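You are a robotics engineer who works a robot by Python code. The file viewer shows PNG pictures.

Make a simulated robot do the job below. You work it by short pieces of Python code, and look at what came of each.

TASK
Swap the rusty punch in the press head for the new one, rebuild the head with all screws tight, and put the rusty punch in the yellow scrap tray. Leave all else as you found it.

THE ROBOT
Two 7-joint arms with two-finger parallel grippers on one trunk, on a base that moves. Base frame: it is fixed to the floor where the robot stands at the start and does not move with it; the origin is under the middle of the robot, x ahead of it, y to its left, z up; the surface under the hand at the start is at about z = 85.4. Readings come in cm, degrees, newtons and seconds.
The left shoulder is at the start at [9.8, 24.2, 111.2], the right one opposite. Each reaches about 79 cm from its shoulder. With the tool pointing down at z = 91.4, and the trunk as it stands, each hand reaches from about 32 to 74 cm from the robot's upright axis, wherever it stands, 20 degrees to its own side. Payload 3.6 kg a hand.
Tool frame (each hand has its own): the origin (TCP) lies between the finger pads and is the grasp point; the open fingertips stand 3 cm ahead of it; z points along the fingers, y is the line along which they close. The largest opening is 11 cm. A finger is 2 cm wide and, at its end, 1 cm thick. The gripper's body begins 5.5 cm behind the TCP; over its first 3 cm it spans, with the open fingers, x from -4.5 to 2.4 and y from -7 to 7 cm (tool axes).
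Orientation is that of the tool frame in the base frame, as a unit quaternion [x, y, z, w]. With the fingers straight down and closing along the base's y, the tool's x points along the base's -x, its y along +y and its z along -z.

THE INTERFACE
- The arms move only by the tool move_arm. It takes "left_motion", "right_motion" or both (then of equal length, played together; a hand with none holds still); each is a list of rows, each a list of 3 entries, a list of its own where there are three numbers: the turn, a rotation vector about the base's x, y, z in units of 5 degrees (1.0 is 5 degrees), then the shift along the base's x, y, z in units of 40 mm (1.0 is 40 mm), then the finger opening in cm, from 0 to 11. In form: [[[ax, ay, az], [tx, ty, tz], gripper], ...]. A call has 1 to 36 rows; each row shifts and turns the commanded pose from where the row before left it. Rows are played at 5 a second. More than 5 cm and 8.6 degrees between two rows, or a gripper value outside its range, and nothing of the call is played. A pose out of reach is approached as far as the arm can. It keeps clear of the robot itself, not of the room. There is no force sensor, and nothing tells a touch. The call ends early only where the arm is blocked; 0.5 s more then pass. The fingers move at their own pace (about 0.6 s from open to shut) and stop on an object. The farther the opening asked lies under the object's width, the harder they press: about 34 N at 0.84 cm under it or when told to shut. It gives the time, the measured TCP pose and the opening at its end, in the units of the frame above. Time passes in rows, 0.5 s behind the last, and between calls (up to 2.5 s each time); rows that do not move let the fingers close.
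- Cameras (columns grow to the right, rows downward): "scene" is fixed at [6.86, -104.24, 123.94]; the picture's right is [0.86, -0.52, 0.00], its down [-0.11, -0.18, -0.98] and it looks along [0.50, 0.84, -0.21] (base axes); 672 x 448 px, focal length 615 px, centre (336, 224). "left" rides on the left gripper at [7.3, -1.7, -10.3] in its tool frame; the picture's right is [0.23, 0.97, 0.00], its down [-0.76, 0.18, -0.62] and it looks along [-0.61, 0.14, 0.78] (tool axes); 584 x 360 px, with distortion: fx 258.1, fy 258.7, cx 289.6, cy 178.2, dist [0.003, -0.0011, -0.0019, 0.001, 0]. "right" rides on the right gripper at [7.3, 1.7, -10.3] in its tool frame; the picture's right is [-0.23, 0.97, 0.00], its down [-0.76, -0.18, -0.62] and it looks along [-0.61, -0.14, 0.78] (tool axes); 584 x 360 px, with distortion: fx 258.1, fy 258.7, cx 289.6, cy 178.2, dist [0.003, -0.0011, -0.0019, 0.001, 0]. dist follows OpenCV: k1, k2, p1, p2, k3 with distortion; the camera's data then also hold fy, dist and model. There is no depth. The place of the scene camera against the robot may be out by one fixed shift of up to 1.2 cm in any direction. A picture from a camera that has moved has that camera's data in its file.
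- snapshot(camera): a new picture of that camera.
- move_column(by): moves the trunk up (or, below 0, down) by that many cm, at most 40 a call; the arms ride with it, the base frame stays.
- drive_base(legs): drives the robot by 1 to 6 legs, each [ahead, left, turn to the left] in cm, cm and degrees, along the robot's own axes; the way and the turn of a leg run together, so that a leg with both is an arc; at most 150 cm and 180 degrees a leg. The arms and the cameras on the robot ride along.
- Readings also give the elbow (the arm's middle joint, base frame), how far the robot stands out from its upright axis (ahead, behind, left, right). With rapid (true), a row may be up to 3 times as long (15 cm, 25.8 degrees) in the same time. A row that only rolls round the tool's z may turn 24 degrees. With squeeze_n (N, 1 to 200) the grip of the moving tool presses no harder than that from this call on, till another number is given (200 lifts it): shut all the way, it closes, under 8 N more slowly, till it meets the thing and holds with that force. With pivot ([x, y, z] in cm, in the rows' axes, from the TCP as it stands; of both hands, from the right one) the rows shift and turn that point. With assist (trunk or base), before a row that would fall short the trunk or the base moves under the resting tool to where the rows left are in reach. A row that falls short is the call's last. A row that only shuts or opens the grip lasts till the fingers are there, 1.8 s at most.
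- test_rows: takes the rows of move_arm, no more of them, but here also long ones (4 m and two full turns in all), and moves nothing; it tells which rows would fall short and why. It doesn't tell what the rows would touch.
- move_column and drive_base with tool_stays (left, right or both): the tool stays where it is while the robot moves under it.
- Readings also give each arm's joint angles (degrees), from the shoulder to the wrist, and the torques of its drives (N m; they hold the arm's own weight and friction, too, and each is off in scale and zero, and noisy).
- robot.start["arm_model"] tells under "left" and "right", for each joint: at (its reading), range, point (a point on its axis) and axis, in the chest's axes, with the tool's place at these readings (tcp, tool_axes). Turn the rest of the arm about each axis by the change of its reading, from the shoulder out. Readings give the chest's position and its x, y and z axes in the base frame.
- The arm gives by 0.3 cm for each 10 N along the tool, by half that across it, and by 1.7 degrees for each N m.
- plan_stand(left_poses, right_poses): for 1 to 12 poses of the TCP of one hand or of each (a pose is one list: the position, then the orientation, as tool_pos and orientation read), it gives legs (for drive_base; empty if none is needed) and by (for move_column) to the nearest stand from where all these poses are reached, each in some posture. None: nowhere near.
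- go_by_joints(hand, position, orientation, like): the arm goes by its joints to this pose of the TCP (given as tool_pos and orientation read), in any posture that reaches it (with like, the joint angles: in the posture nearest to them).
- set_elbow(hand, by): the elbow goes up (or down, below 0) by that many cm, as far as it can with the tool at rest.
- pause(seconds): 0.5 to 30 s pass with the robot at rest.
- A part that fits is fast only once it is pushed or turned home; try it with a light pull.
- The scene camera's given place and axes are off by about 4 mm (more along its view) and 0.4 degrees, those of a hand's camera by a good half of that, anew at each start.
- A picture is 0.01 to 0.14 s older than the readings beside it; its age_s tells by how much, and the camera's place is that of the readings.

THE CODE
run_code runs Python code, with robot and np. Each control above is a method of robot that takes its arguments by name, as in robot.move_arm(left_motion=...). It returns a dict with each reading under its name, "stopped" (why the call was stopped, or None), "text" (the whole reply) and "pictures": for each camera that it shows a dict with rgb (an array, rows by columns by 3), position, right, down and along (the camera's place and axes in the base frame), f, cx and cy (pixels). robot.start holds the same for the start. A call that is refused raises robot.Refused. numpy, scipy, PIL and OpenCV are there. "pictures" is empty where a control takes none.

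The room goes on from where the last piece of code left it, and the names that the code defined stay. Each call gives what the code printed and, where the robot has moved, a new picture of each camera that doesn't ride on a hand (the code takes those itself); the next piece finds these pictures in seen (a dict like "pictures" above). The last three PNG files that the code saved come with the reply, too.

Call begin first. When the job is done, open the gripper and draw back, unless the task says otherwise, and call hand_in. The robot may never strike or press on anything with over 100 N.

Request:
begin()

```text
The code runs in /workdir/runs/start0.
clock: 0.0
left_tool_pos: [38.48, 15.12, 111.61]
left_orientation: [-0.001, 1.0, 0.0, 0.0]
left_width: 11.0
left_joint angles: [142.5, 41.4, -96.7, 119.0, 163.4, -114.2, 114.7]
left_joint torques: [10.69, -1.03, 6.09, -3.3, -0.01, -0.08, -0.1]
left_elbow: [29.51, 42.79, 127.31]
right_tool_pos: [45.08, -19.31, 112.66]
right_orientation: [0.001, 1.0, 0.0, -0.001]
right_width: 11.02
right_joint angles: [135.9, 43.1, -94.1, 105.6, -106.0, 126.5, -160.2]
right_joint torques: [12.21, -3.24, 7.25, -3.13, 0.03, 0.04, 0.17]
right_elbow: [30.59, -43.45, 124.75]
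trunk travel left (down, up): [-23.0, 53.3]
robot x, y, heading: [-0.14, 0.03, -0.0]
stands out: [50.5, 27.0, 49.0, 49.9]
chest position: [7.83, -0.0, 111.74]
chest axes: [[0.9759, 0.0, -0.2182], [0.0, 1.0, 0.0], [0.2182, 0.0, 0.9759]]
at 0 s; pictures: scene
```

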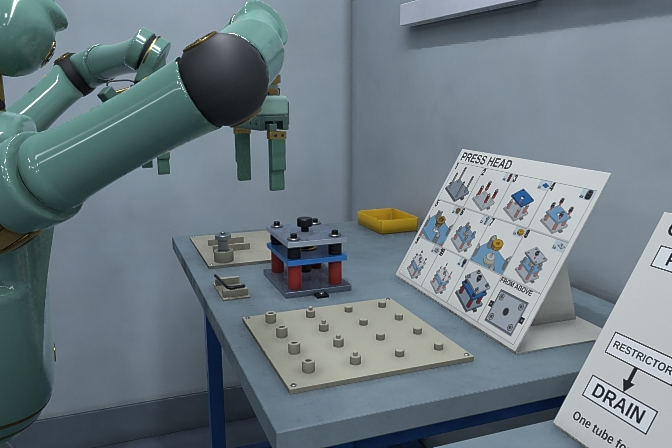

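```python
from PIL import Image
import cv2, json
def save(p,name,scale=1):
    im=Image.fromarray(p['rgb'])
    if scale!=1: im=im.resize((int(im.width*scale),int(im.height*scale)),Image.LANCZOS)
    im.save(name)
print(robot.start.keys())
print(robot.start['arm_model'])
for c in ['left','right','scene']:
    r=robot.snapshot(camera=c)
    p=r['pictures'][c]
    print({k:v for k,v in p.items() if k!='rgb'})
    save(p,c+'.png',2)
print(r['text'])
```

```text
dict_keys(['stopped', 'text', 'clock', 'left_tool_pos', 'left_orientation', 'left_width', 'left_joint angles', 'left_joint torques', 'left_elbow', 'right_tool_pos', 'right_orientation', 'right_width', 'right_joint angles', 'right_joint torques', 'right_elbow', 'trunk travel left (down, up)', 'robot x, y, heading', 'stands out', 'chest position', 'chest axes', 'pictures', 'arm_model'])
{'left': {'at': [142.51, 41.37, -96.66, 119.0, 163.4, -114.19, 114.66], 'range': [[-66.0, 170.0], [-23.0, 147.0], [-147.0, 147.0], [2.0, 144.0], [-164.0, 164.0], [-164.0, 164.0], [-172.0, 172.0]], 'point': [[1.93, 17.37, 0.02], [1.93, 24.17, 0.02], [6.2, 30.36, 5.59], [17.6, 42.62, 19.92], [21.38, 34.29, 23.04], [25.46, 15.25, 25.1], [26.66, 15.25, 19.74]], 'axis': [[0.0, -1.0, 0.0], [-0.7938, 0.0, 0.6082], [-0.4564, -0.6609, -0.5957], [0.7419, 0.087, -0.6649], [-0.2084, 0.9724, -0.1053], [-0.8775, 0.3606, 0.3162], [-0.2183, 0.0002, 0.9759]], 'slides': [False, False, False, False, False, False, False], 'tcp': [29.61, 15.24, 6.56], 'tool_axes': [[-0.9759, -0.001, -0.2182], [-0.001, 1.0, -0.0004], [0.2183, -0.0002, -0.9759]]}, 'right': {'at': [135.94, 43.08, -94.11, 105.61, -106.0, 126.47, -160.23], 'range': [[-66.0, 170.0], [-23.0, 147.0], [-147.0, 147.0], [2.0, 144.0], [-164.0, 164.0], [-164.0, 164.0], [-172.0, 172.0]], 'point': [[1.93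, -17.37, 0.02], [1.93, -24.17, 0.02], [6.68, -30.56, 4.93], [19.3, -43.36, 17.68], [24.54, -36.54, 22.11], [31.77, -19.2, 27.64], [32.97, -19.2, 22.27]], 'axis': [[0.0, -1.0, 0.0], [0.719, 0.0, -0.6951], [0.5076, -0.683, 0.5251], [-0.683, 0.0524, 0.7285], [0.3691, 0.8854, 0.2824], [-0.1769, 0.8148, -0.5522], [0.2177, -0.0003, -0.976]], 'slides': [False, False, False, False, False, False, False], 'tcp': [35.91, -19.21, 9.09], 'tool_axes': [[-0.976, 0.0, -0.2178], [0.0, 1.0, -0.0003], [0.2177, -0.0003, -0.976]]}}
{'position': array([ 31.01,  13.5 , 121.9 ]), 'right': array([-0.2273,  0.9738,  0.0011]), 'down': array([0.7618, 0.1772, 0.6231]), 'along': array([ 0.6067,  0.1425, -0.7821]), 'f': 258.1, 'cx': 289.6, 'cy': 178.2, 'fy': 258.7, 'dist': array([ 0.003 , -0.0011, -0.0019,  0.001 ,  0.    ]), 'model': 'radial', 'age_s': 0.038}
{'position': array([ 37.68, -17.59, 122.92]), 'right': array([2.268e-01, 9.740e-01, 7.000e-04]), 'down': array([ 0.7619, -0.1779,  0.6227]), 'along': array([ 0.6066, -0.1407, -0.7824]), 'f': 258.1, 'cx': 289.6, 'cy': 178.2, 'fy': 258.7, 'dist': array([ 0.003 , -0.0011, -0.0019,  0.001 ,  0.    ]), 'model': 'radial', 'age_s': 0.047}
{'position': array([   6.86, -104.24,  123.94]), 'right': array([ 0.8565, -0.5161,  0.    ]), 'down': array([-0.1101, -0.1828, -0.977 ]), 'along': array([ 0.5042,  0.8368, -0.2134]), 'f': 615.4, 'cx': 336.0, 'cy': 224.0, 'age_s': 0.049}
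taken
at 0 s; pictures: left.png, right.png, scene.png
```

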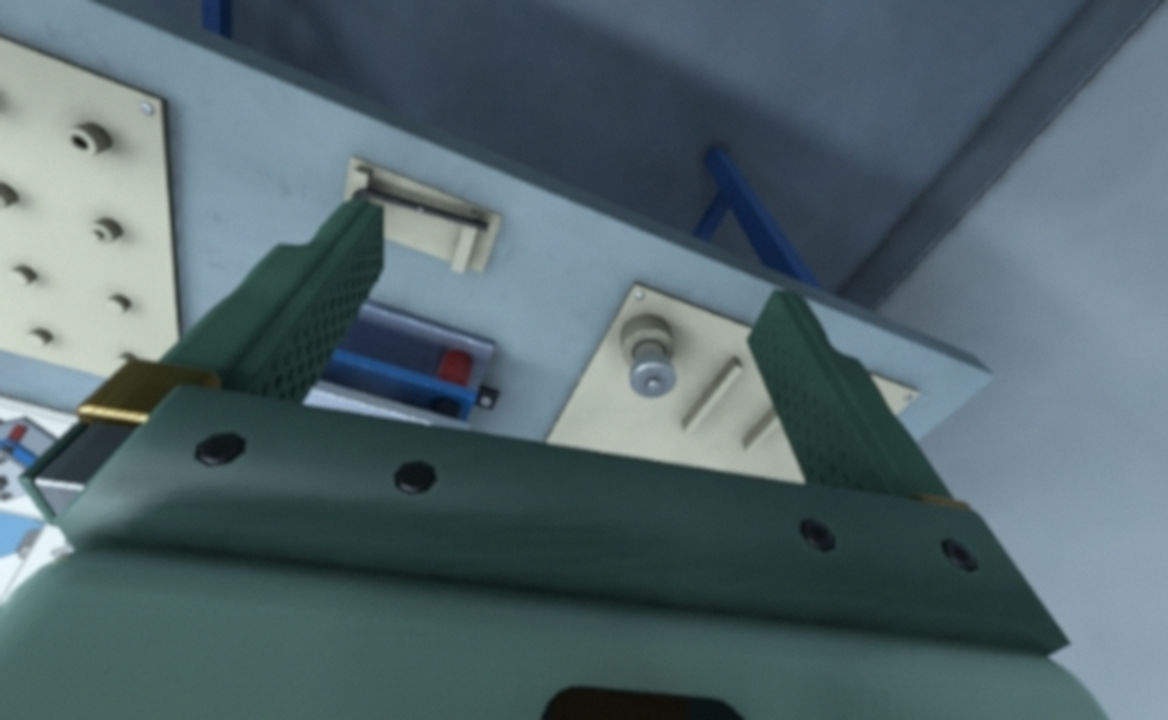

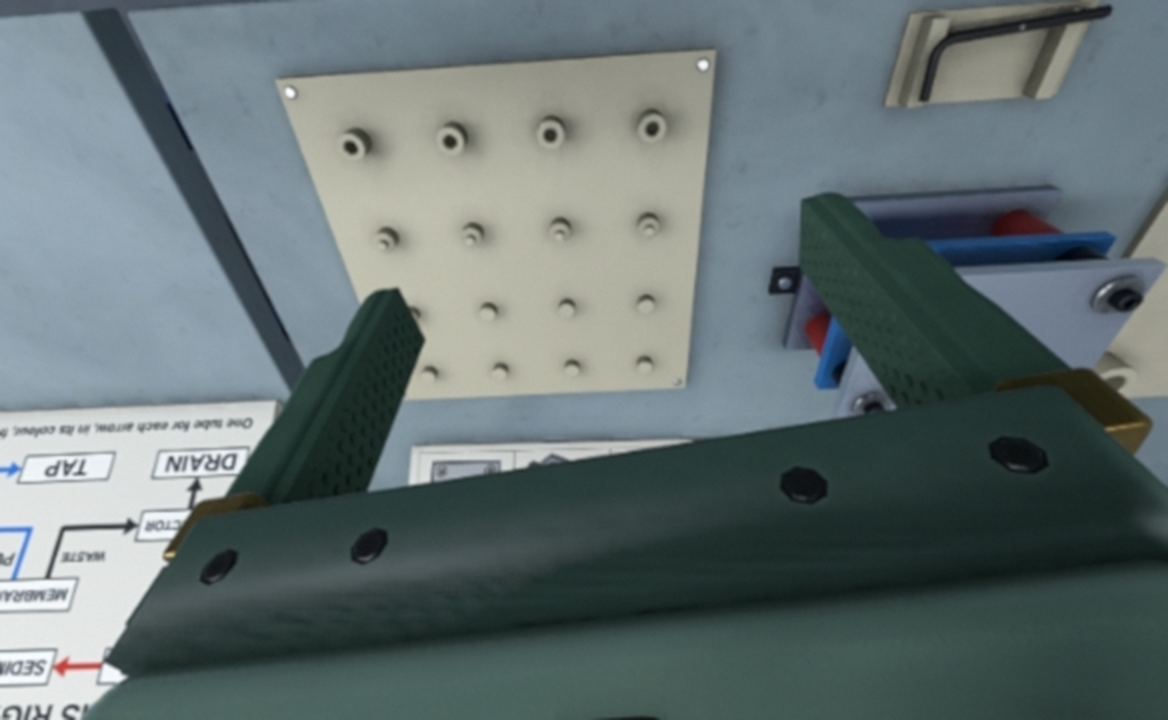

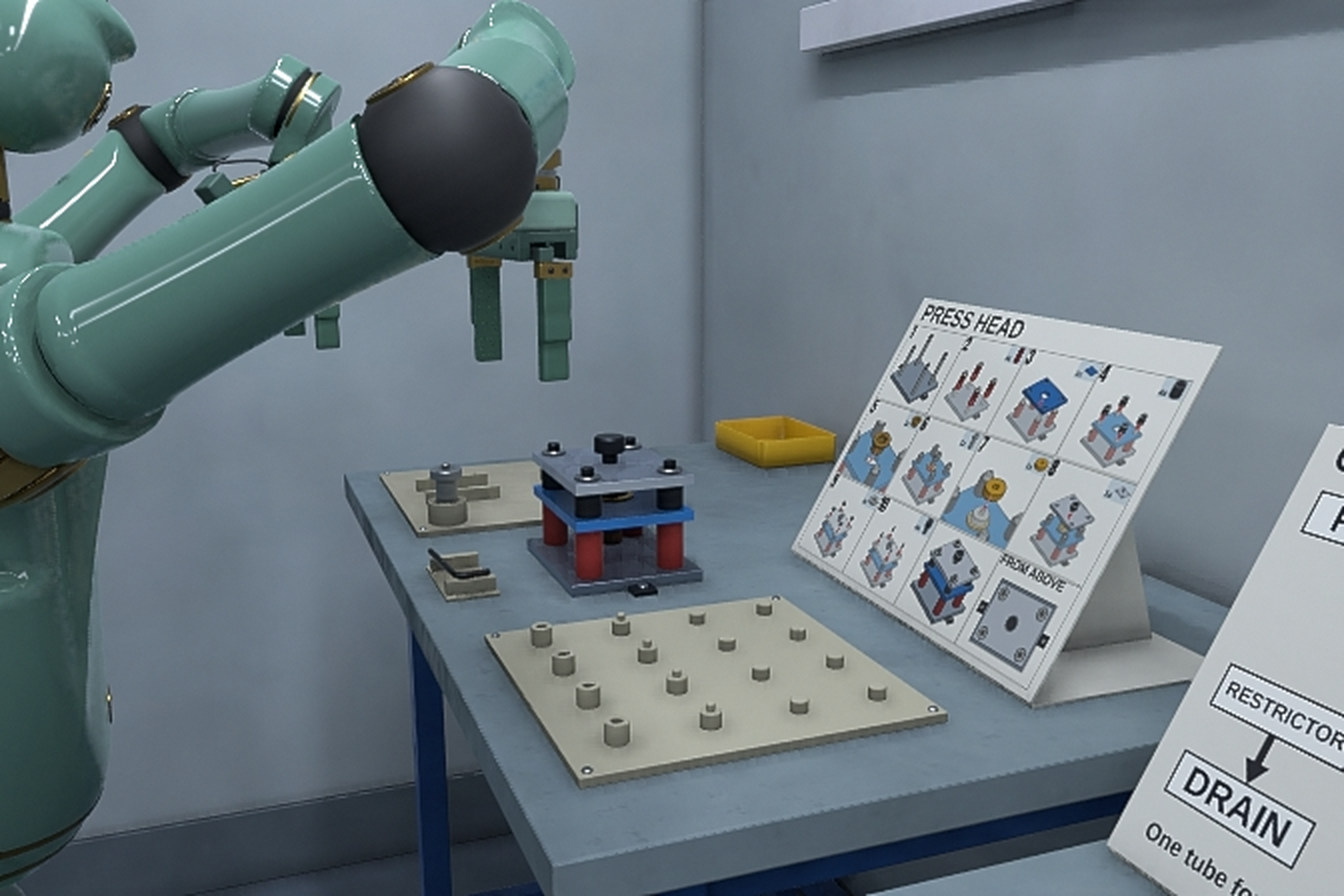

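```python
def crop(p,box,name,scale=4,rot=0):
    im=Image.fromarray(p['rgb']).crop(box)
    im=im.resize((int(im.width*scale),int(im.height*scale)),Image.BICUBIC)
    if rot: im=im.rotate(rot,expand=True)
    im.save(name)
ps=[robot.snapshot(camera='scene')['pictures']['scene'] for i in range(4)]
p=dict(ps[0]); p['rgb']=np.mean([q['rgb'] for q in ps],axis=0).astype(np.uint8)
S0=p
crop(p,(390,140,620,360),'a.png',5)
crop(p,(180,195,420,315),'b.png',6)
import time
```

```text
at 0 s; pictures: a.png, b.png
```

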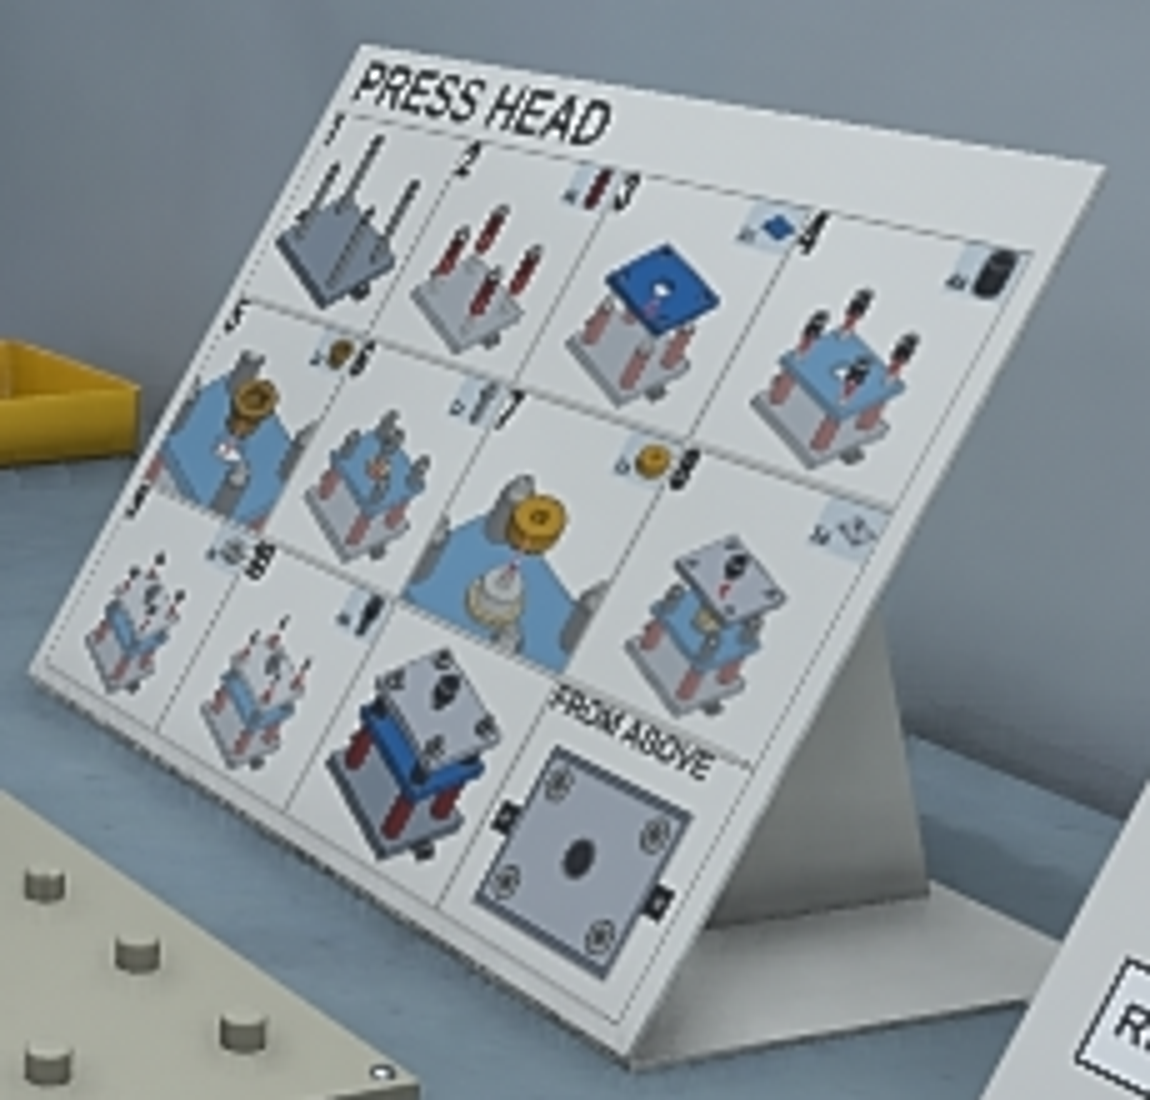

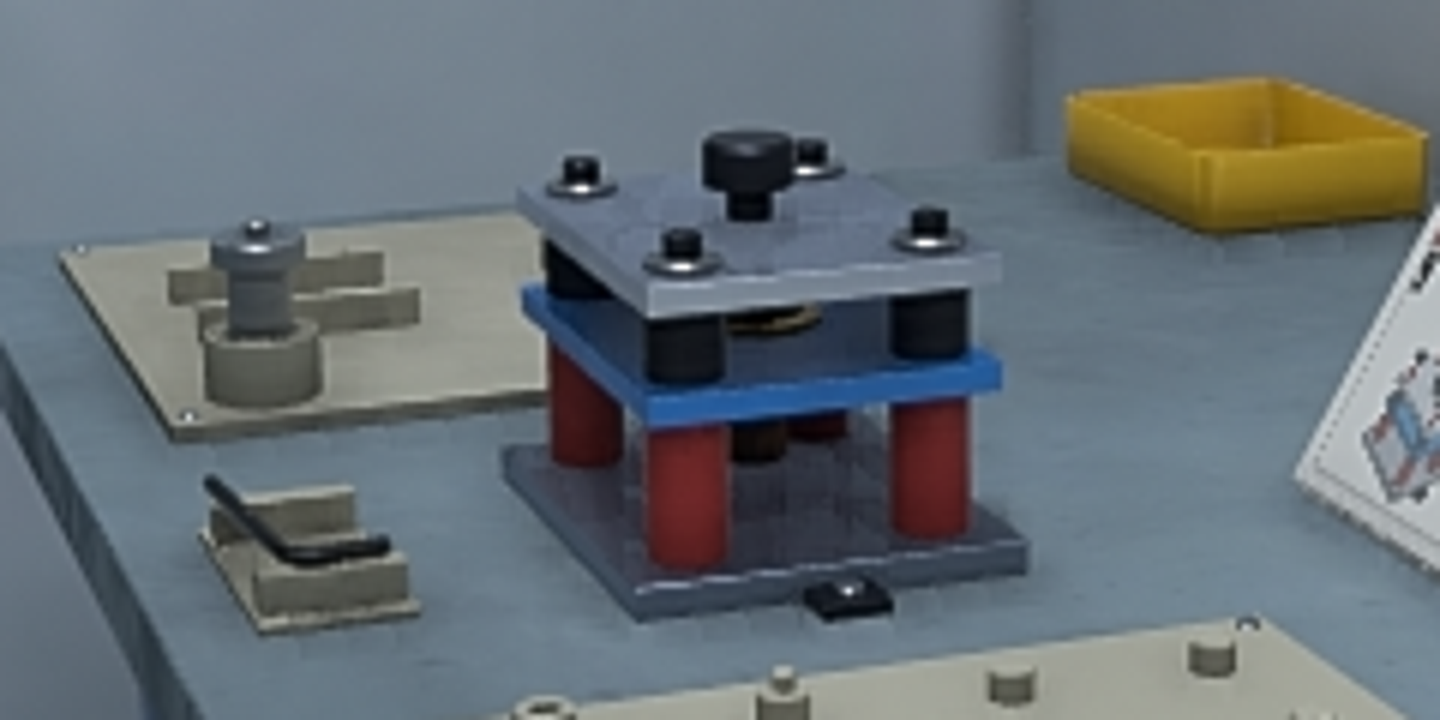

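```python
from scipy.spatial.transform import Rotation as R, Slerp
np.set_printoptions(precision=2,suppress=True,linewidth=150)
def ray(p,u,v):
    if 'dist' in p:
        K=np.array([[p['f'],0,p['cx']],[0,p['fy'],p['cy']],[0,0,1]])
        x,y=cv2.undistortPoints(np.array([[[u,v]]],float),K,np.array(p['dist'],float))[0,0]
    else:
        x,y=(u-p['cx'])/p['f'],(v-p['cy'])/p['f']
    d=np.array(p['along'])+x*np.array(p['right'])+y*np.array(p['down'])
    return np.array(p['position'],float),d/np.linalg.norm(d)
def onz(p,u,v,z):
    o,d=ray(p,u,v); return o+d*(z-o[2])/d[2]
def proj(p,X):
    X=np.atleast_2d(np.array(X,float))-p['position']
    c=np.stack([X@p['right'],X@p['down'],X@p['along']],1)
    if 'dist' in p:
        K=np.array([[p['f'],0,p['cx']],[0,p['fy'],p['cy']],[0,0,1]])
        return cv2.projectPoints(c,np.zeros(3),np.zeros(3),K,np.array(p['dist'],float))[0][:,0]
    return np.stack([c[:,0]/c[:,2]*p['f']+p['cx'],c[:,1]/c[:,2]*p['f']+p['cy']],1)
def tri(obs):
    A=np.zeros((3,3));b=np.zeros(3);rs=[]
    for p,u,v in obs:
        o,d=ray(p,u,v);M=np.eye(3)-np.outer(d,d);A+=M;b+=M@o;rs.append((o,M))
    X=np.linalg.solve(A,b)
    return X,[round(float(np.linalg.norm(M@(X-o))),2) for o,M in rs]
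for n,(u,v) in dict(baseFR=(180+640/6,195+620/6),baseBR=(180+1028/6,195+572/6),baseFL=(180+503/6,195+480/6),key1=(180+262/6,195+634/6),key2=(180+420/6,195+615/6),mat2=(180+175/6,195+443/6),mat2b=(180+60/6,195+262/6),tray1=(180+1205/6,195+235/6),tray2=(180+1425/6,195+215/6),tray3=(180+1070/6,195+165/6),cardL=(396,275),cardR=(517,353),mat1=(291,393),mat1b=(473,360),mat1c=(243,319),mat1d=(388,299),tabcorner=(276,440),tabc2=(172,237)).items():
    print(n,onz(S0,u,v,85.4))
```

```text
baseFR [55.96 -4.68 85.4 ]
baseBR [68.98 -6.99 85.4 ]
baseFL [58.53 11.26 85.4 ]
key1 [45.29  0.21 85.4 ]
key2 [50.22 -0.67 85.4 ]
mat2 [50.15 21.69 85.4 ]
mat2b [55.45 51.25 85.4 ]
tray1 [101.69  29.44  85.4 ]
tray2 [112.8   27.48  85.4 ]
tray3 [104.67  45.25  85.4 ]
cardL [82.61 -3.25 85.4 ]
cardR [ 74.41 -44.64  85.4 ]
mat1 [ 39.77 -38.29  85.4 ]
mat1b [ 67.06 -43.06  85.4 ]
mat1c [ 44.72 -10.43  85.4 ]
mat1d [ 72.14 -14.88  85.4 ]
tabcorner [ 33.33 -47.23  85.4 ]
tabc2 [51.92 55.57 85.4 ]
at 0 s; pictures: none, as the robot has not moved
```

```python
ST={'last':robot.start}
CMD={}
def meas(h,r=None):
    r=r or ST['last']
    return np.array(r[h+'_tool_pos'],float),R.from_quat(r[h+'_orientation'])
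def sync(h):
    p,q=meas(h); CMD[h]=[p,q,CMD[h][2] if h in CMD else 11.0]
for h in ['left','right']: sync(h)
R0=R.from_quat([0,1,0,0])
def down(yaw=0,pitch=0,roll=0):
    # yaw about base z; pitch>0 tips the fingers forward (away from the camera side)
    return R.from_euler('z',yaw,degrees=True)*R.from_euler('y',-pitch,degrees=True)*R.from_euler('x',roll,degrees=True)*R0
def mkrows(p0,q0,p1,q1,g,step=3.0,astep=7.0,n=None):
    dp=np.array(p1,float)-p0; rv=(q1*q0.inv()).as_rotvec(degrees=True)
    if n is None: n=int(max(1,np.ceil(np.linalg.norm(dp)/step-1e-6),np.ceil(np.linalg.norm(rv)/astep-1e-6)))
    return [[list(map(float,rv/n/5)),list(map(float,dp/n/4)),float(g)] for i in range(n)]
def status(h,r=None):
    r=r or ST['last']; p,q=meas(h,r)
    e=(q*CMD[h][1].inv()).as_rotvec(degrees=True)
    print(h,'t=%.1f'%r['clock'],'pos',p,'err',p-CMD[h][0],'rerr',e,'w',r[h+'_width'],'stopped',r['stopped'])
def play(h,rows,quiet=False,**kw):
    r=None
    for i in range(0,len(rows),36):
        ch=rows[i:i+36]
        r=robot.move_arm(**{h+'_motion':ch},**kw); ST['last']=r
        for a,t,g in ch:
            CMD[h][0]=CMD[h][0]+np.array(t)*4; CMD[h][1]=R.from_rotvec(np.array(a)*5,degrees=True)*CMD[h][1]; CMD[h][2]=g
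        if r['stopped']:
            print('STOPPED',r['text']); status(h); sync(h); return r
    if not quiet: status(h)
    return r
def goto(h,p=None,q=None,g=None,step=3.0,astep=7.0,hold=0,quiet=False,**kw):
    p0,q0,g0=CMD[h]
    p=p0 if p is None else np.array(p,float); q=q0 if q is None else q; g=g0 if g is None else g
    rows=mkrows(p0,q0,p,q,g,step,astep)+[[[0,0,0],[0,0,0],float(g)]]*hold
    return play(h,rows,quiet,**kw)
def test(h,p,q):
    p0,q0,g0=CMD[h]
    rows=mkrows(p0,q0,p,q,g0,5,8)
    if len(rows)>36: rows=mkrows(p0,q0,p,q,g0,n=36)
    r=robot.test_rows(**{h+'_motion':rows}); print(r['text'])
PICS=[]
def snap(c,name=None,scale=2,rot=True):
    r=robot.snapshot(camera=c); p=r['pictures'][c]; PICS.append(p); p['id']=len(PICS)-1
    if c!='scene': p['tcp']=meas(c); p['width']=ST['last'][c+'_width']
    if name: save(p,name,scale)
    return p
test('right',[58,-22,115],down(-10,35))
r=goto('right',[58,-22,115],down(-10,35))
print(r['text']); print(r['pictures'].keys())
p=snap('right'); crop(p,(0,0,584,360),'a.png',2.5,180)
```

```text
every row is in reach
right t=1.7 pos [ 57.87 -21.79 115.17] err [-0.13  0.21  0.17] rerr [-0.13 -0.04  0.1 ] w 11.02 stopped None
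clock: 1.7
left_tool_pos: [38.46, 15.09, 111.62]
left_orientation: [-0.001, 1.0, 0.0, 0.0]
left_width: 11.0
left_joint angles: [142.5, 41.3, -96.7, 119.0, 163.5, -114.2, 114.7]
left_joint torques: [10.75, -0.96, 5.98, -3.32, -0.06, -0.06, -0.09]
left_elbow: [29.25, 42.49, 127.24]
right_tool_pos: [57.87, -21.79, 115.17]
right_orientation: [0.082, 0.95, -0.027, 0.3]
right_width: 11.02
right_joint angles: [134.5, 42.5, -95.9, 102.2, -130.1, 106.4, -145.6]
right_joint torques: [12.65, -2.52, 7.66, -2.64, -0.63, -0.41, 0.14]
right_elbow: [31.22, -43.03, 124.3]
right joints allow a turn about the tool's z of: [340.0, -30.0]
trunk travel left (down, up): [-23.0, 53.3]
robot x, y, heading: [-0.14, 0.03, -0.0]
stands out: [61.4, 27.0, 49.0, 49.8]
chest position: [7.82, -0.0, 111.74]
chest axes: [[0.9759, 0.0, -0.2181], [0.0, 1.0, 0.0], [0.2181, 0.0, 0.9759]]
dict_keys([])
at 2 s; pictures: scene, a.png
```

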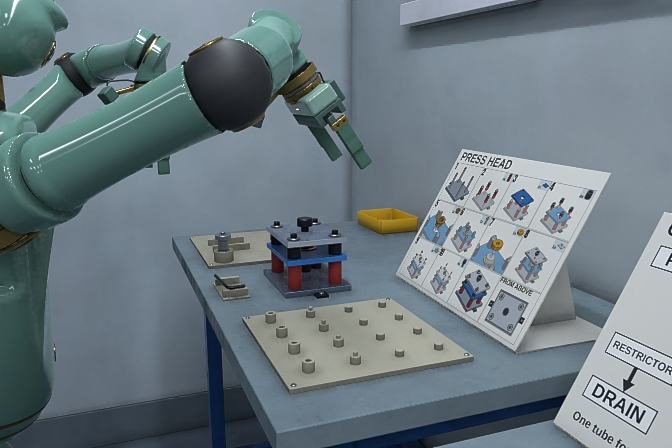

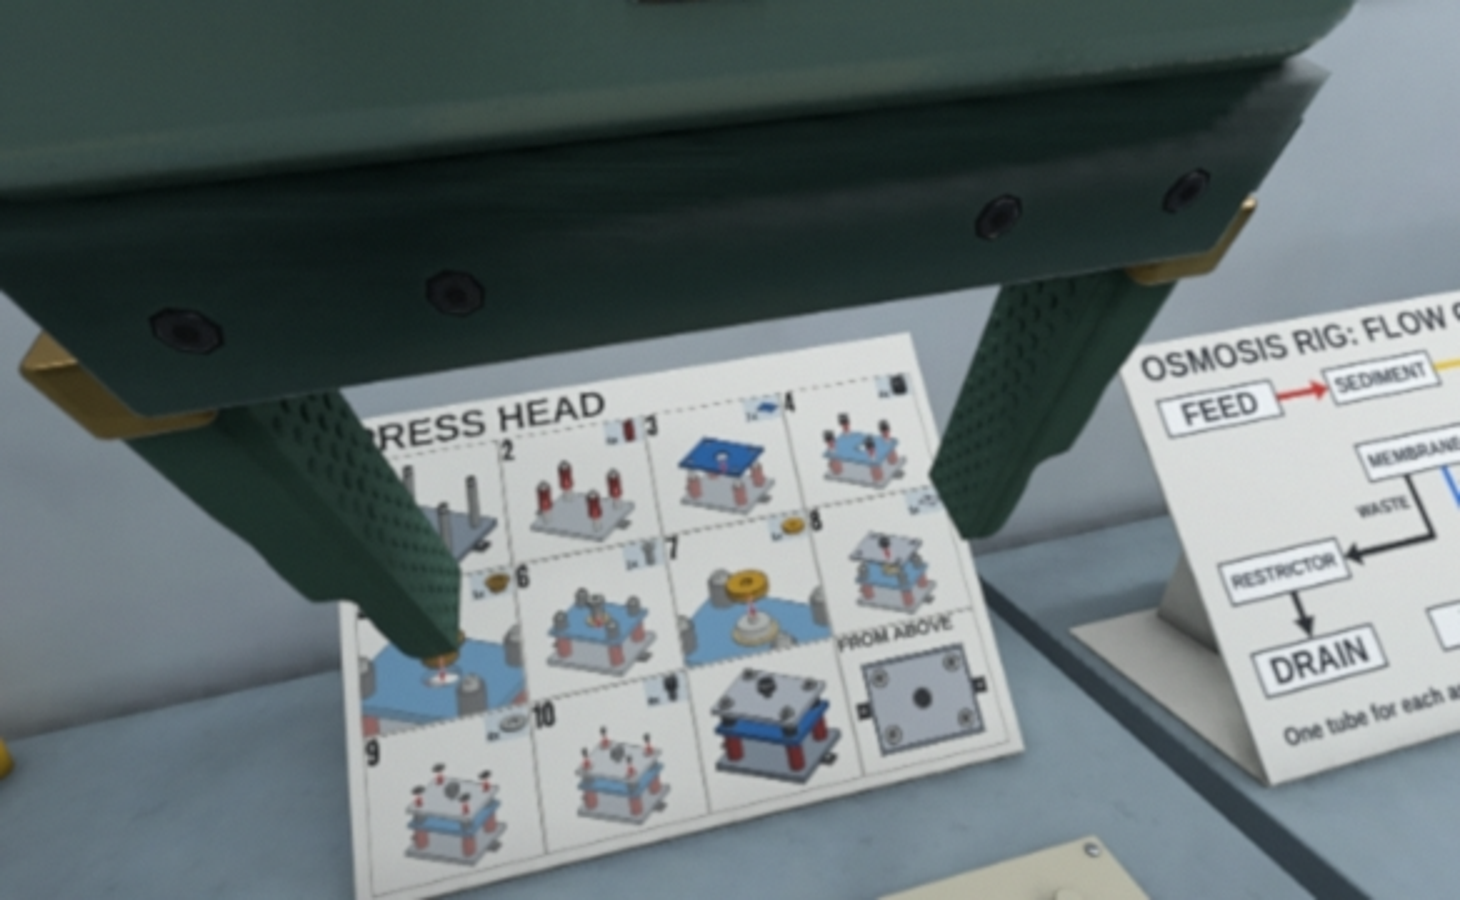

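```python
def u180(x,y,s=2.5): return (584-x/s-0.5,360-y/s-0.5)
p=PICS[-1]
print('TR',tri([(p,*u180(908,333)),(S0,390+1105/5,140+165/5)]))
print('BR',tri([(p,*u180(1024,750)),(S0,390+632/5,140+1062/5)]))
print('matcorner',tri([(p,*u180(1095,838)),(S0,473.5,356)]))
print('TL', ray(S0,390+360/5,140+43/5))
```

```text
TR (array([ 88.87, -47.38, 111.89]), [0.07, 0.07])
BR (array([ 74.3 , -44.7 ,  85.61]), [0.09, 0.09])
matcorner (array([ 67.27, -42.98,  86.  ]), [0.08, 0.08])
TL (array([   6.86, -104.24,  123.94]), array([ 0.67,  0.73, -0.09]))
at 2 s; pictures: none, as the robot has not moved
```

```python
cBR=np.array([74.3,-44.7,85.6]); cTR=np.array([88.87,-47.38,111.89]); cBL=np.array([82.6,-3.25,85.6])
cu=(cBL-cBR); cv_=(cTR-cBR); cn=np.cross(cu,cv_); cn/=np.linalg.norm(cn); cn*=np.sign(cn[2]); print(cn)
def cardpt(a,b): return cBR+a*cu+b*cv_
def rect(p,a0,a1,b0,b1,name,ppc=50):
    W=int((a1-a0)*np.linalg.norm(cu)*ppc);H=int((b1-b0)*np.linalg.norm(cv_)*ppc)
    A,B=np.meshgrid(np.linspace(a1,a0,W),np.linspace(b1,b0,H))
    X=cBR+A[...,None]*cu+B[...,None]*cv_
    uv=proj(p,X.reshape(-1,3)).reshape(H,W,2).astype(np.float32)
    Image.fromarray(cv2.remap(p['rgb'],uv[...,0],uv[...,1],cv2.INTER_CUBIC)).save(name)
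t=cardpt(0.72,0.55)+cn*9
print(t); test('right',t,down(-11,38))
goto('right',t,down(-11,38))
p=snap('right'); crop(p,(0,0,584,230),'a.png',2.5,180)
t=cardpt(0.3,0.55)+cn*9
goto('right',t,down(-11,38))
p=snap('right'); crop(p,(0,0,584,230),'b.png',2.5,180)
```

```text
[-0.85  0.17  0.49]
[ 80.6  -14.79 104.48]
right hand would fall short: row 6 (row 6: joint 7 at its end (1 is at the shoulder); short by 0.6 cm and 0.0 degrees; the last pose is in reach with the trunk moved by -5.0 cm; with assist the robot looks for a place from which the rows are in reach)
right t=4.2 pos [ 79.81 -15.   104.67] err [-0.79 -0.21  0.19] rerr [-0.23 -0.09  0.  ] w 11.02 stopped None
right t=6.6 pos [ 76.35 -32.56 104.81] err [-0.77 -0.36  0.33] rerr [-0.18  0.02 -0.11] w 11.02 stopped None
at 7 s; pictures: scene, a.png, b.png
```

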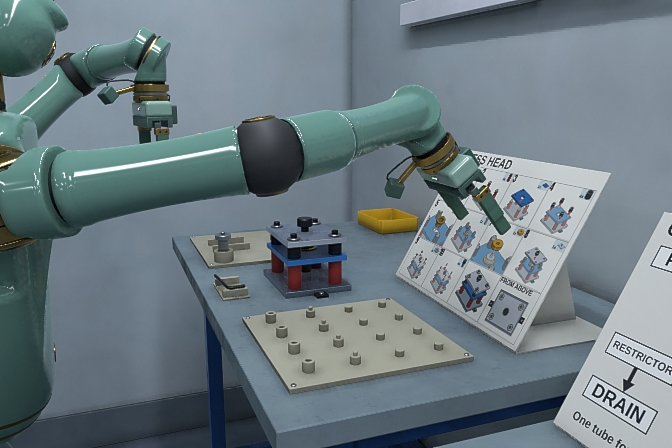

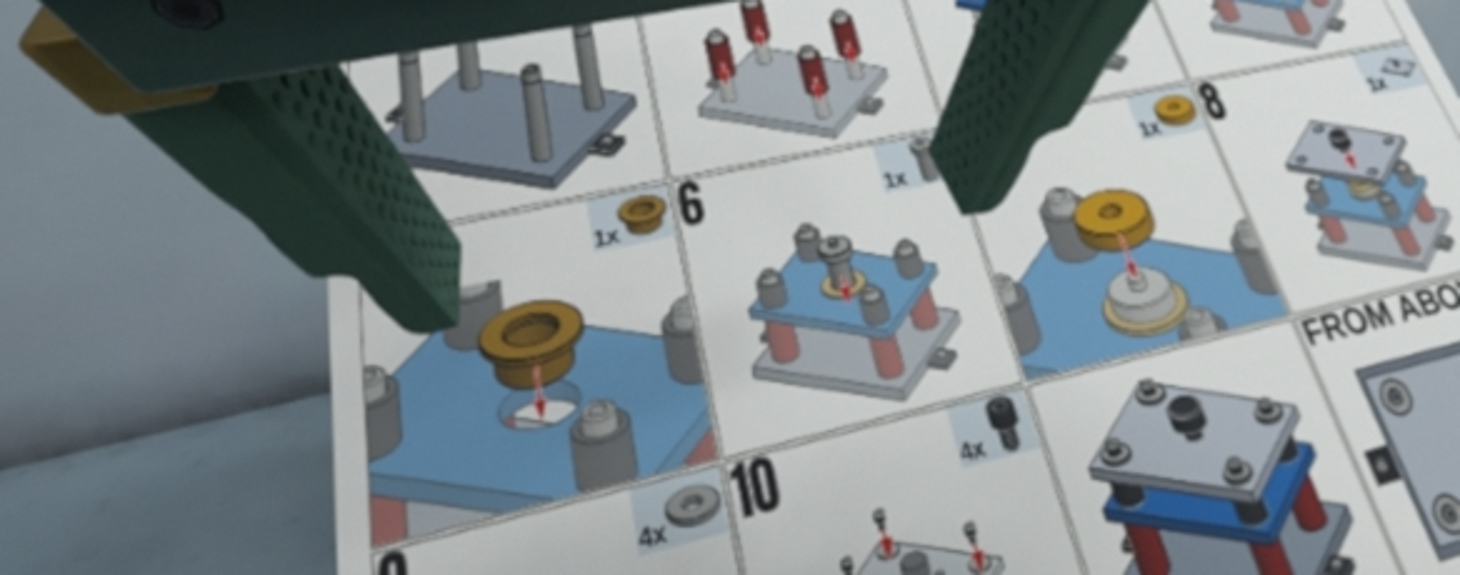

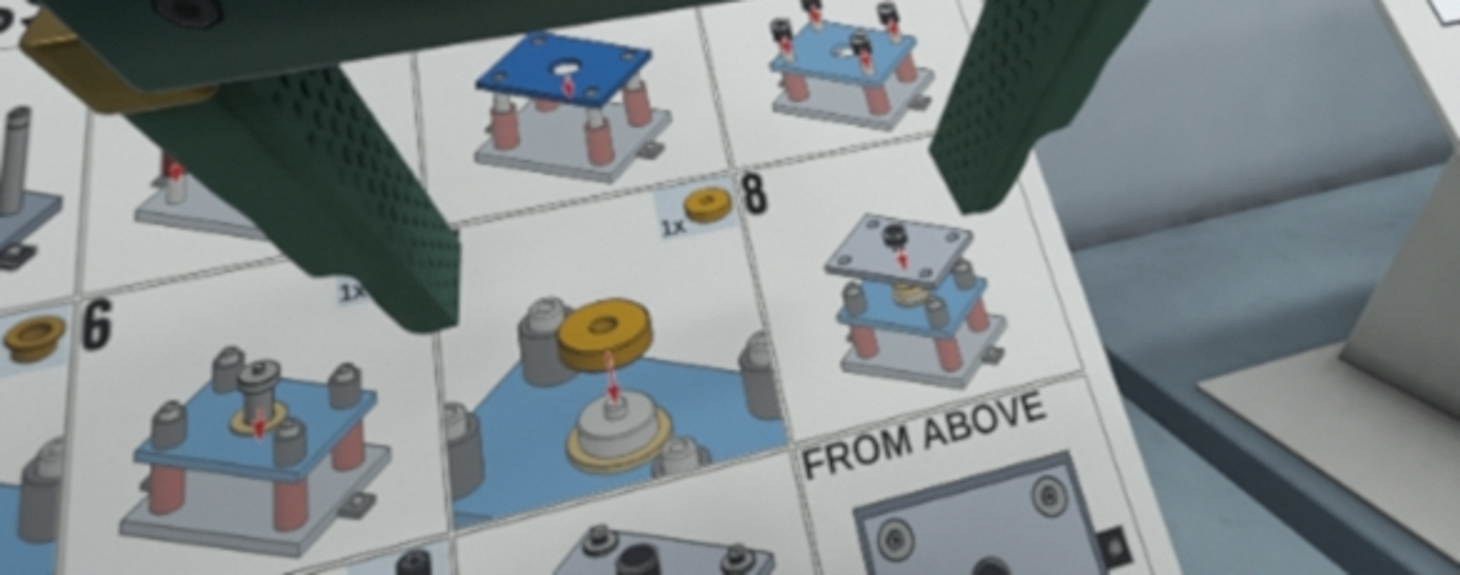

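```python
sync('right')
t=cardpt(0.66,0.3)+cn*9
print(t)
goto('right',t,down(-11,38))
p=snap('right'); crop(p,(0,0,584,230),'a.png',2.5,180)
t=cardpt(0.3,0.3)+cn*9
goto('right',t,down(-11,38))
p=snap('right'); crop(p,(0,0,584,230),'b.png',2.5,180)
goto('right',[58,-24,108],down(-11,20))
p=snap('right'); crop(p,(0,0,584,230),'c.png',2.5,180)
print(ST['last']['text'])
```

```text
[ 76.46 -16.61  97.9 ]
right t=8.3 pos [ 76.53 -16.32  98.08] err [0.07 0.29 0.18] rerr [ 0.06 -0.11  0.22] w 11.02 stopped None
right t=9.9 pos [ 73.52 -31.34  97.98] err [0.05 0.19 0.08] rerr [ 0.37 -0.25  0.34] w 11.02 stopped None
right t=11.7 pos [ 58.17 -23.52 107.82] err [ 0.17  0.48 -0.18] rerr [ 0.23 -0.27  0.32] w 11.02 stopped None
clock: 11.7
left_tool_pos: [38.3, 15.14, 111.57]
left_orientation: [-0.001, 1.0, 0.0, 0.0]
left_width: 11.0
left_joint angles: [142.3, 41.3, -96.7, 119.0, 163.2, -114.0, 114.6]
left_joint torques: [11.24, -0.44, 6.01, -3.19, 0.03, -0.17, -0.09]
left_elbow: [29.31, 42.54, 127.37]
right_tool_pos: [58.17, -23.52, 107.82]
right_orientation: [0.092, 0.98, -0.014, 0.175]
right_width: 11.02
right_joint angles: [125.7, 43.6, -95.9, 96.6, -124.7, 107.8, -151.3]
right_joint torques: [14.67, -3.27, 7.85, -2.35, -0.2, -0.13, 0.14]
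right_elbow: [32.38, -43.76, 120.74]
right joints allow a turn about the tool's z of: [340.0, -20.0]
trunk travel left (down, up): [-23.0, 53.3]
robot x, y, heading: [-0.14, 0.03, -0.0]
stands out: [61.2, 27.0, 49.0, 50.4]
chest position: [7.89, -0.06, 111.79]
chest axes: [[0.9762, 0.0, -0.217], [0.0, 1.0, 0.0001], [0.217, -0.0001, 0.9762]]
at 12 s; pictures: scene, a.png, b.png, c.png
```

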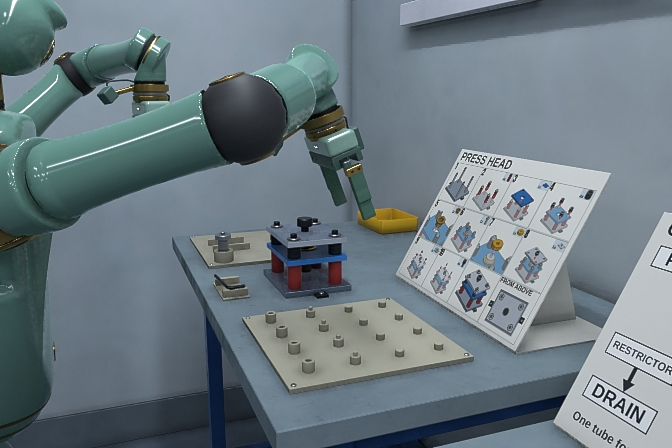

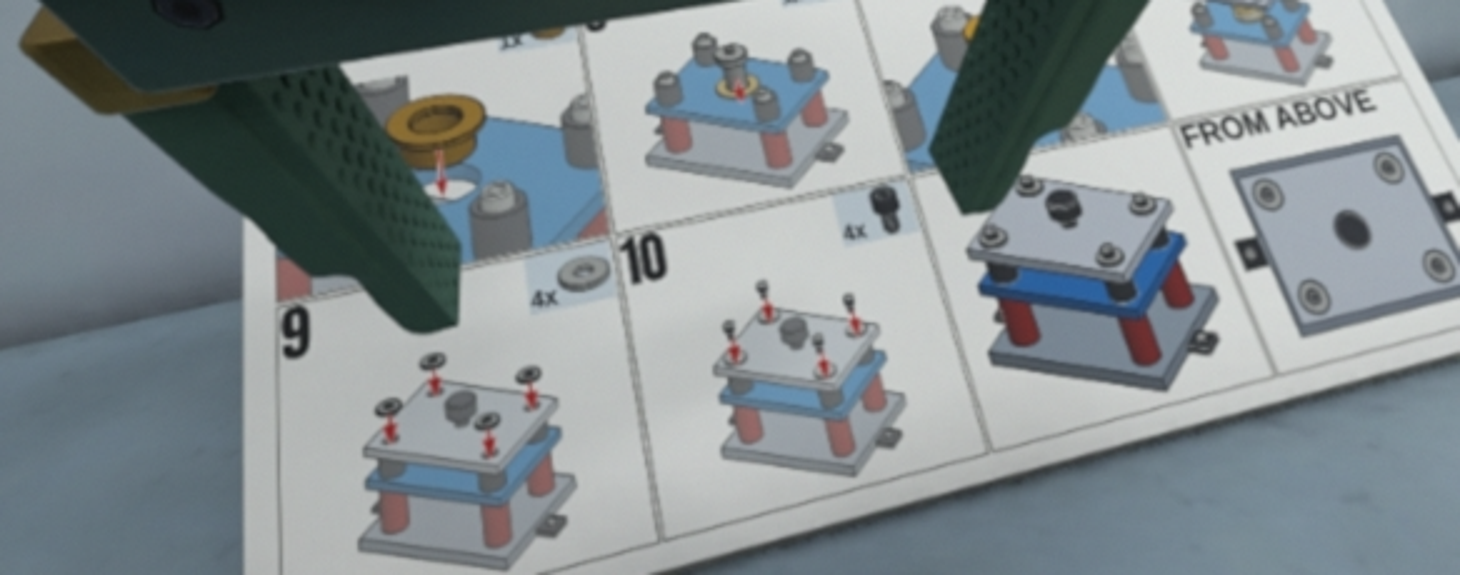

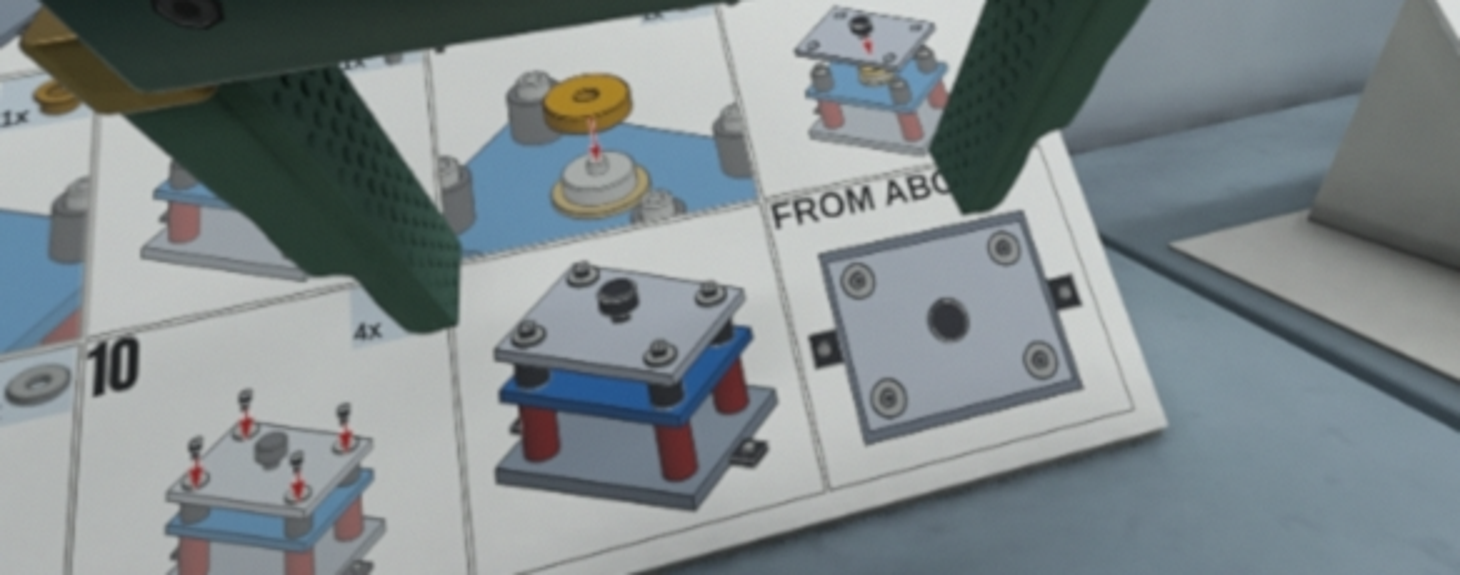

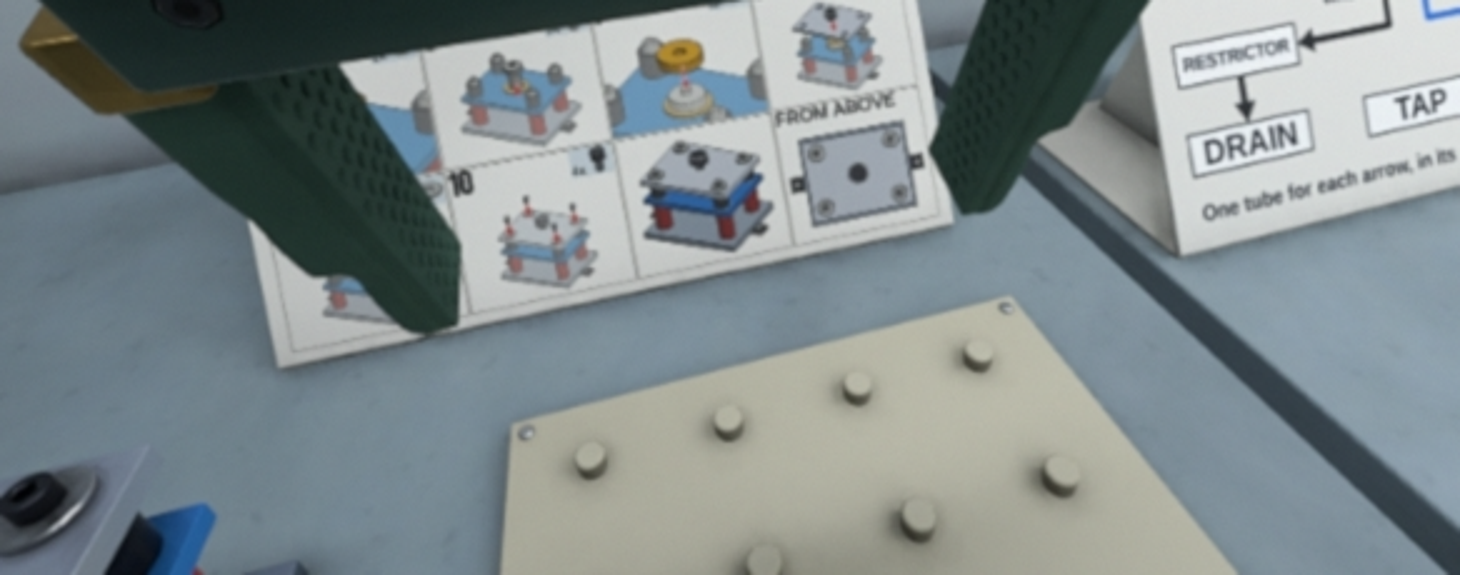

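```python
sync('left')
goto('left',[33,15,113],down(0,-28))
p=snap('left'); crop(p,(0,0,584,260),'a.png',2.5,180)
goto('left',[40,15,113],down(0,0))
print(ST['last']['stands out'])
```

```text
left t=12.2 pos [ 38.16  15.25 111.6 ] err [ 5.16  0.25 -1.4 ] rerr [  0.03 -27.31   0.11] w 11.0 stopped None
left t=13.8 pos [ 45.18  15.25 111.54] err [ 5.18  0.25 -1.46] rerr [ -0.12 -27.29   0.12] w 11.0 stopped None
[61.3, 27.0, 49.7, 50.4]
at 14 s; pictures: scene, a.png
```

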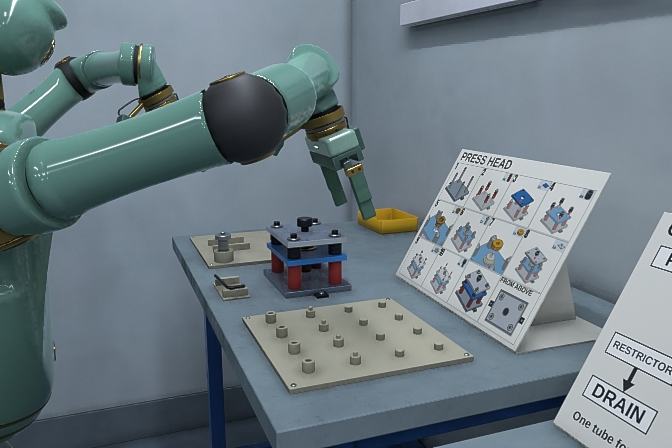

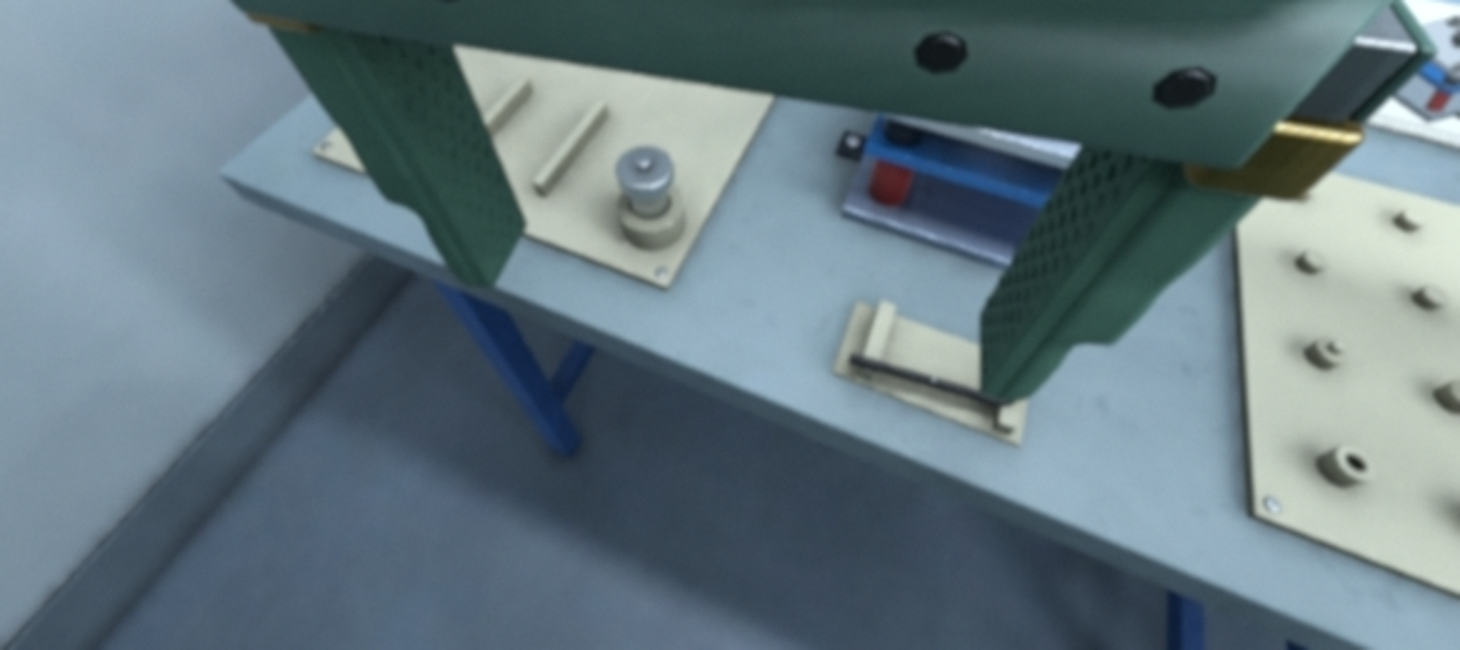

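```python
print(ST['last']['text'])
STD=('clock','left_','right_','trunk travel','robot x','stands out','chest ','left joints allow','right joints allow')
def odd(r):
    return [l for l in r['text'].split('\n') if l.strip() and not l.startswith(STD)]
def play(h,rows,quiet=False,**kw):
    r=None
    for i in range(0,len(rows),36):
        ch=rows[i:i+36]
        r=robot.move_arm(**{h+'_motion':ch},**kw); ST['last']=r
        for a,t,g in ch:
            CMD[h][0]=CMD[h][0]+np.array(t)*4; CMD[h][1]=R.from_rotvec(np.array(a)*5,degrees=True)*CMD[h][1]; CMD[h][2]=g
        o=odd(r)
        if r['stopped'] or o:
            print('NOTE',r['stopped'],o); status(h); sync(h); raise RuntimeError('move ended early')
    if not quiet: status(h)
    return r
AM=robot.start['arm_model']
def fk_chest(h,q):
    m=AM[h]; Rm=np.eye(3); t=np.zeros(3); axes=[];pts=[]
    for i in range(7):
        a=np.array(m['axis'][i]);a=a/np.linalg.norm(a);p=np.array(m['point'][i])
        axes.append(Rm@a);pts.append(Rm@p+t)
        Ri=R.from_rotvec(a*np.radians(q[i]-m['at'][i])).as_matrix()
        t=Rm@(p-Ri@p)+t; Rm=Rm@Ri
    return Rm@np.array(m['tcp'])+t,Rm@np.array(m['tool_axes']).T,np.array(axes),np.array(pts)
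def fk(h,q,r=None):
    r=r or ST['last']; C=np.array(r['chest axes']).T; c=np.array(r['chest position'])
    p,M,ax,pts=fk_chest(h,q); return C@p+c,C@M,ax@C.T,pts@C.T+c
for h in ['left','right']:
    p,M,ax,pts=fk(h,ST['last'][h+'_joint angles']); print(p,meas(h)[0],(R.from_matrix(M)*meas(h)[1].inv()).as_rotvec(degrees=True)); print(pts)
```

```text
clock: 13.8
left_tool_pos: [45.18, 15.25, 111.54]
left_orientation: [-0.001, 0.972, -0.001, 0.236]
left_width: 11.0
left_joint angles: [140.4, 43.0, -96.0, 125.3, 129.9, -104.6, 114.7]
left_joint torques: [10.95, -0.57, 6.19, -3.07, -0.42, -0.23, -0.07]
left_elbow: [29.47, 43.21, 126.47]
right_tool_pos: [58.2, -23.51, 107.84]
right_orientation: [0.093, 0.98, -0.014, 0.174]
right_width: 11.02
right_joint angles: [125.6, 43.5, -96.0, 96.4, -124.6, 107.8, -151.4]
right_joint torques: [14.38, -2.8, 8.0, -2.22, -0.31, -0.21, 0.16]
right_elbow: [32.44, -43.66, 120.68]
left joints allow a turn about the tool's z of: [320.0, -70.0]
trunk travel left (down, up): [-23.0, 53.3]
robot x, y, heading: [-0.14, 0.03, -0.0]
stands out: [61.3, 27.0, 49.7, 50.4]
chest position: [7.79, 0.0, 111.84]
chest axes: [[0.9763, 0.0, -0.2165], [0.0, 1.0, 0.0], [0.2165, 0.0, 0.9763]]
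[ 45.03  15.25 111.58] [ 45.18  15.25 111.54] [ 0.03 -0.1  -0.03]
[[  9.68  17.37 111.44]
 [  9.68  24.17 111.44]
 [ 15.07  30.56 115.64]
 [ 29.42  43.33 126.44]
 [ 33.24  34.62 128.19]
 [ 36.29  15.28 128.45]
 [ 38.82  15.28 123.57]]
[ 58.09 -23.61 107.9 ] [ 58.2  -23.51 107.84] [-0.06 -0.01 -0.02]
[[  9.68 -17.37 111.44]
 [  9.68 -24.17 111.44]
 [ 15.92 -30.61 114.1 ]
 [ 32.44 -43.55 120.83]
 [ 40.06 -37.99 123.  ]
 [ 51.65 -22.45 125.74]
 [ 53.52 -22.78 120.58]]
at 14 s; pictures: none, as the robot has not moved
```

```python
def go(h,p=None,q=None,g=None,**kw):
    sync(h); return goto(h,p,q,g,**kw)
go('left',[45,22,113],down(0,5))
go('right',[45,-22,113],down(0,5))
def upd(r):
    ST['last']=r
    for h in ['left','right']: sync(h)
    o=odd(r)
    print('stopped',r['stopped'],o,r['robot x, y, heading'],r['chest position'])
    return r
upd(robot.drive_base(legs=[[0,0,-11.3],[11,12,0]]))
print(ST['last']['text'])
```

```text
left t=15.1 pos [ 44.99  21.99 112.87] err [-0.01 -0.01 -0.13] rerr [-0.21  0.07 -0.35] w 11.0 stopped None
right t=16.5 pos [ 44.92 -22.31 112.92] err [-0.08 -0.31 -0.08] rerr [-0.11 -0.27 -0.  ] w 11.02 stopped None
stopped None [] [13.27, 9.01, -11.1] [20.77, 7.93, 111.9]
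clock: 19.2
left_tool_pos: [61.69, 22.12, 112.83]
left_orientation: [0.1, 0.994, -0.004, 0.042]
left_width: 11.0
left_joint angles: [143.2, 48.1, -101.8, 109.6, 157.5, -118.9, 100.7]
left_joint torques: [11.53, -2.56, 6.66, -2.7, -0.07, -0.11, -0.09]
left_elbow: [48.8, 48.71, 126.33]
right_tool_pos: [52.76, -21.23, 112.88]
right_orientation: [0.098, 0.994, -0.006, 0.043]
right_width: 11.02
right_joint angles: [137.2, 49.3, -94.1, 110.1, -109.5, 125.4, -161.7]
right_joint torques: [11.3, -3.55, 7.26, -3.21, -0.05, 0.01, 0.17]
right_elbow: [31.89, -41.1, 124.26]
trunk travel left (down, up): [-23.1, 53.2]
robot x, y, heading: [13.27, 9.01, -11.1]
stands out: [49.1, 29.8, 52.4, 52.4]
chest position: [20.77, 7.93, 111.9]
chest axes: [[0.9571, -0.192, -0.2172], [0.1965, 0.9805, -0.0006], [0.2131, -0.0421, 0.9761]]
at 19 s; pictures: scene
```

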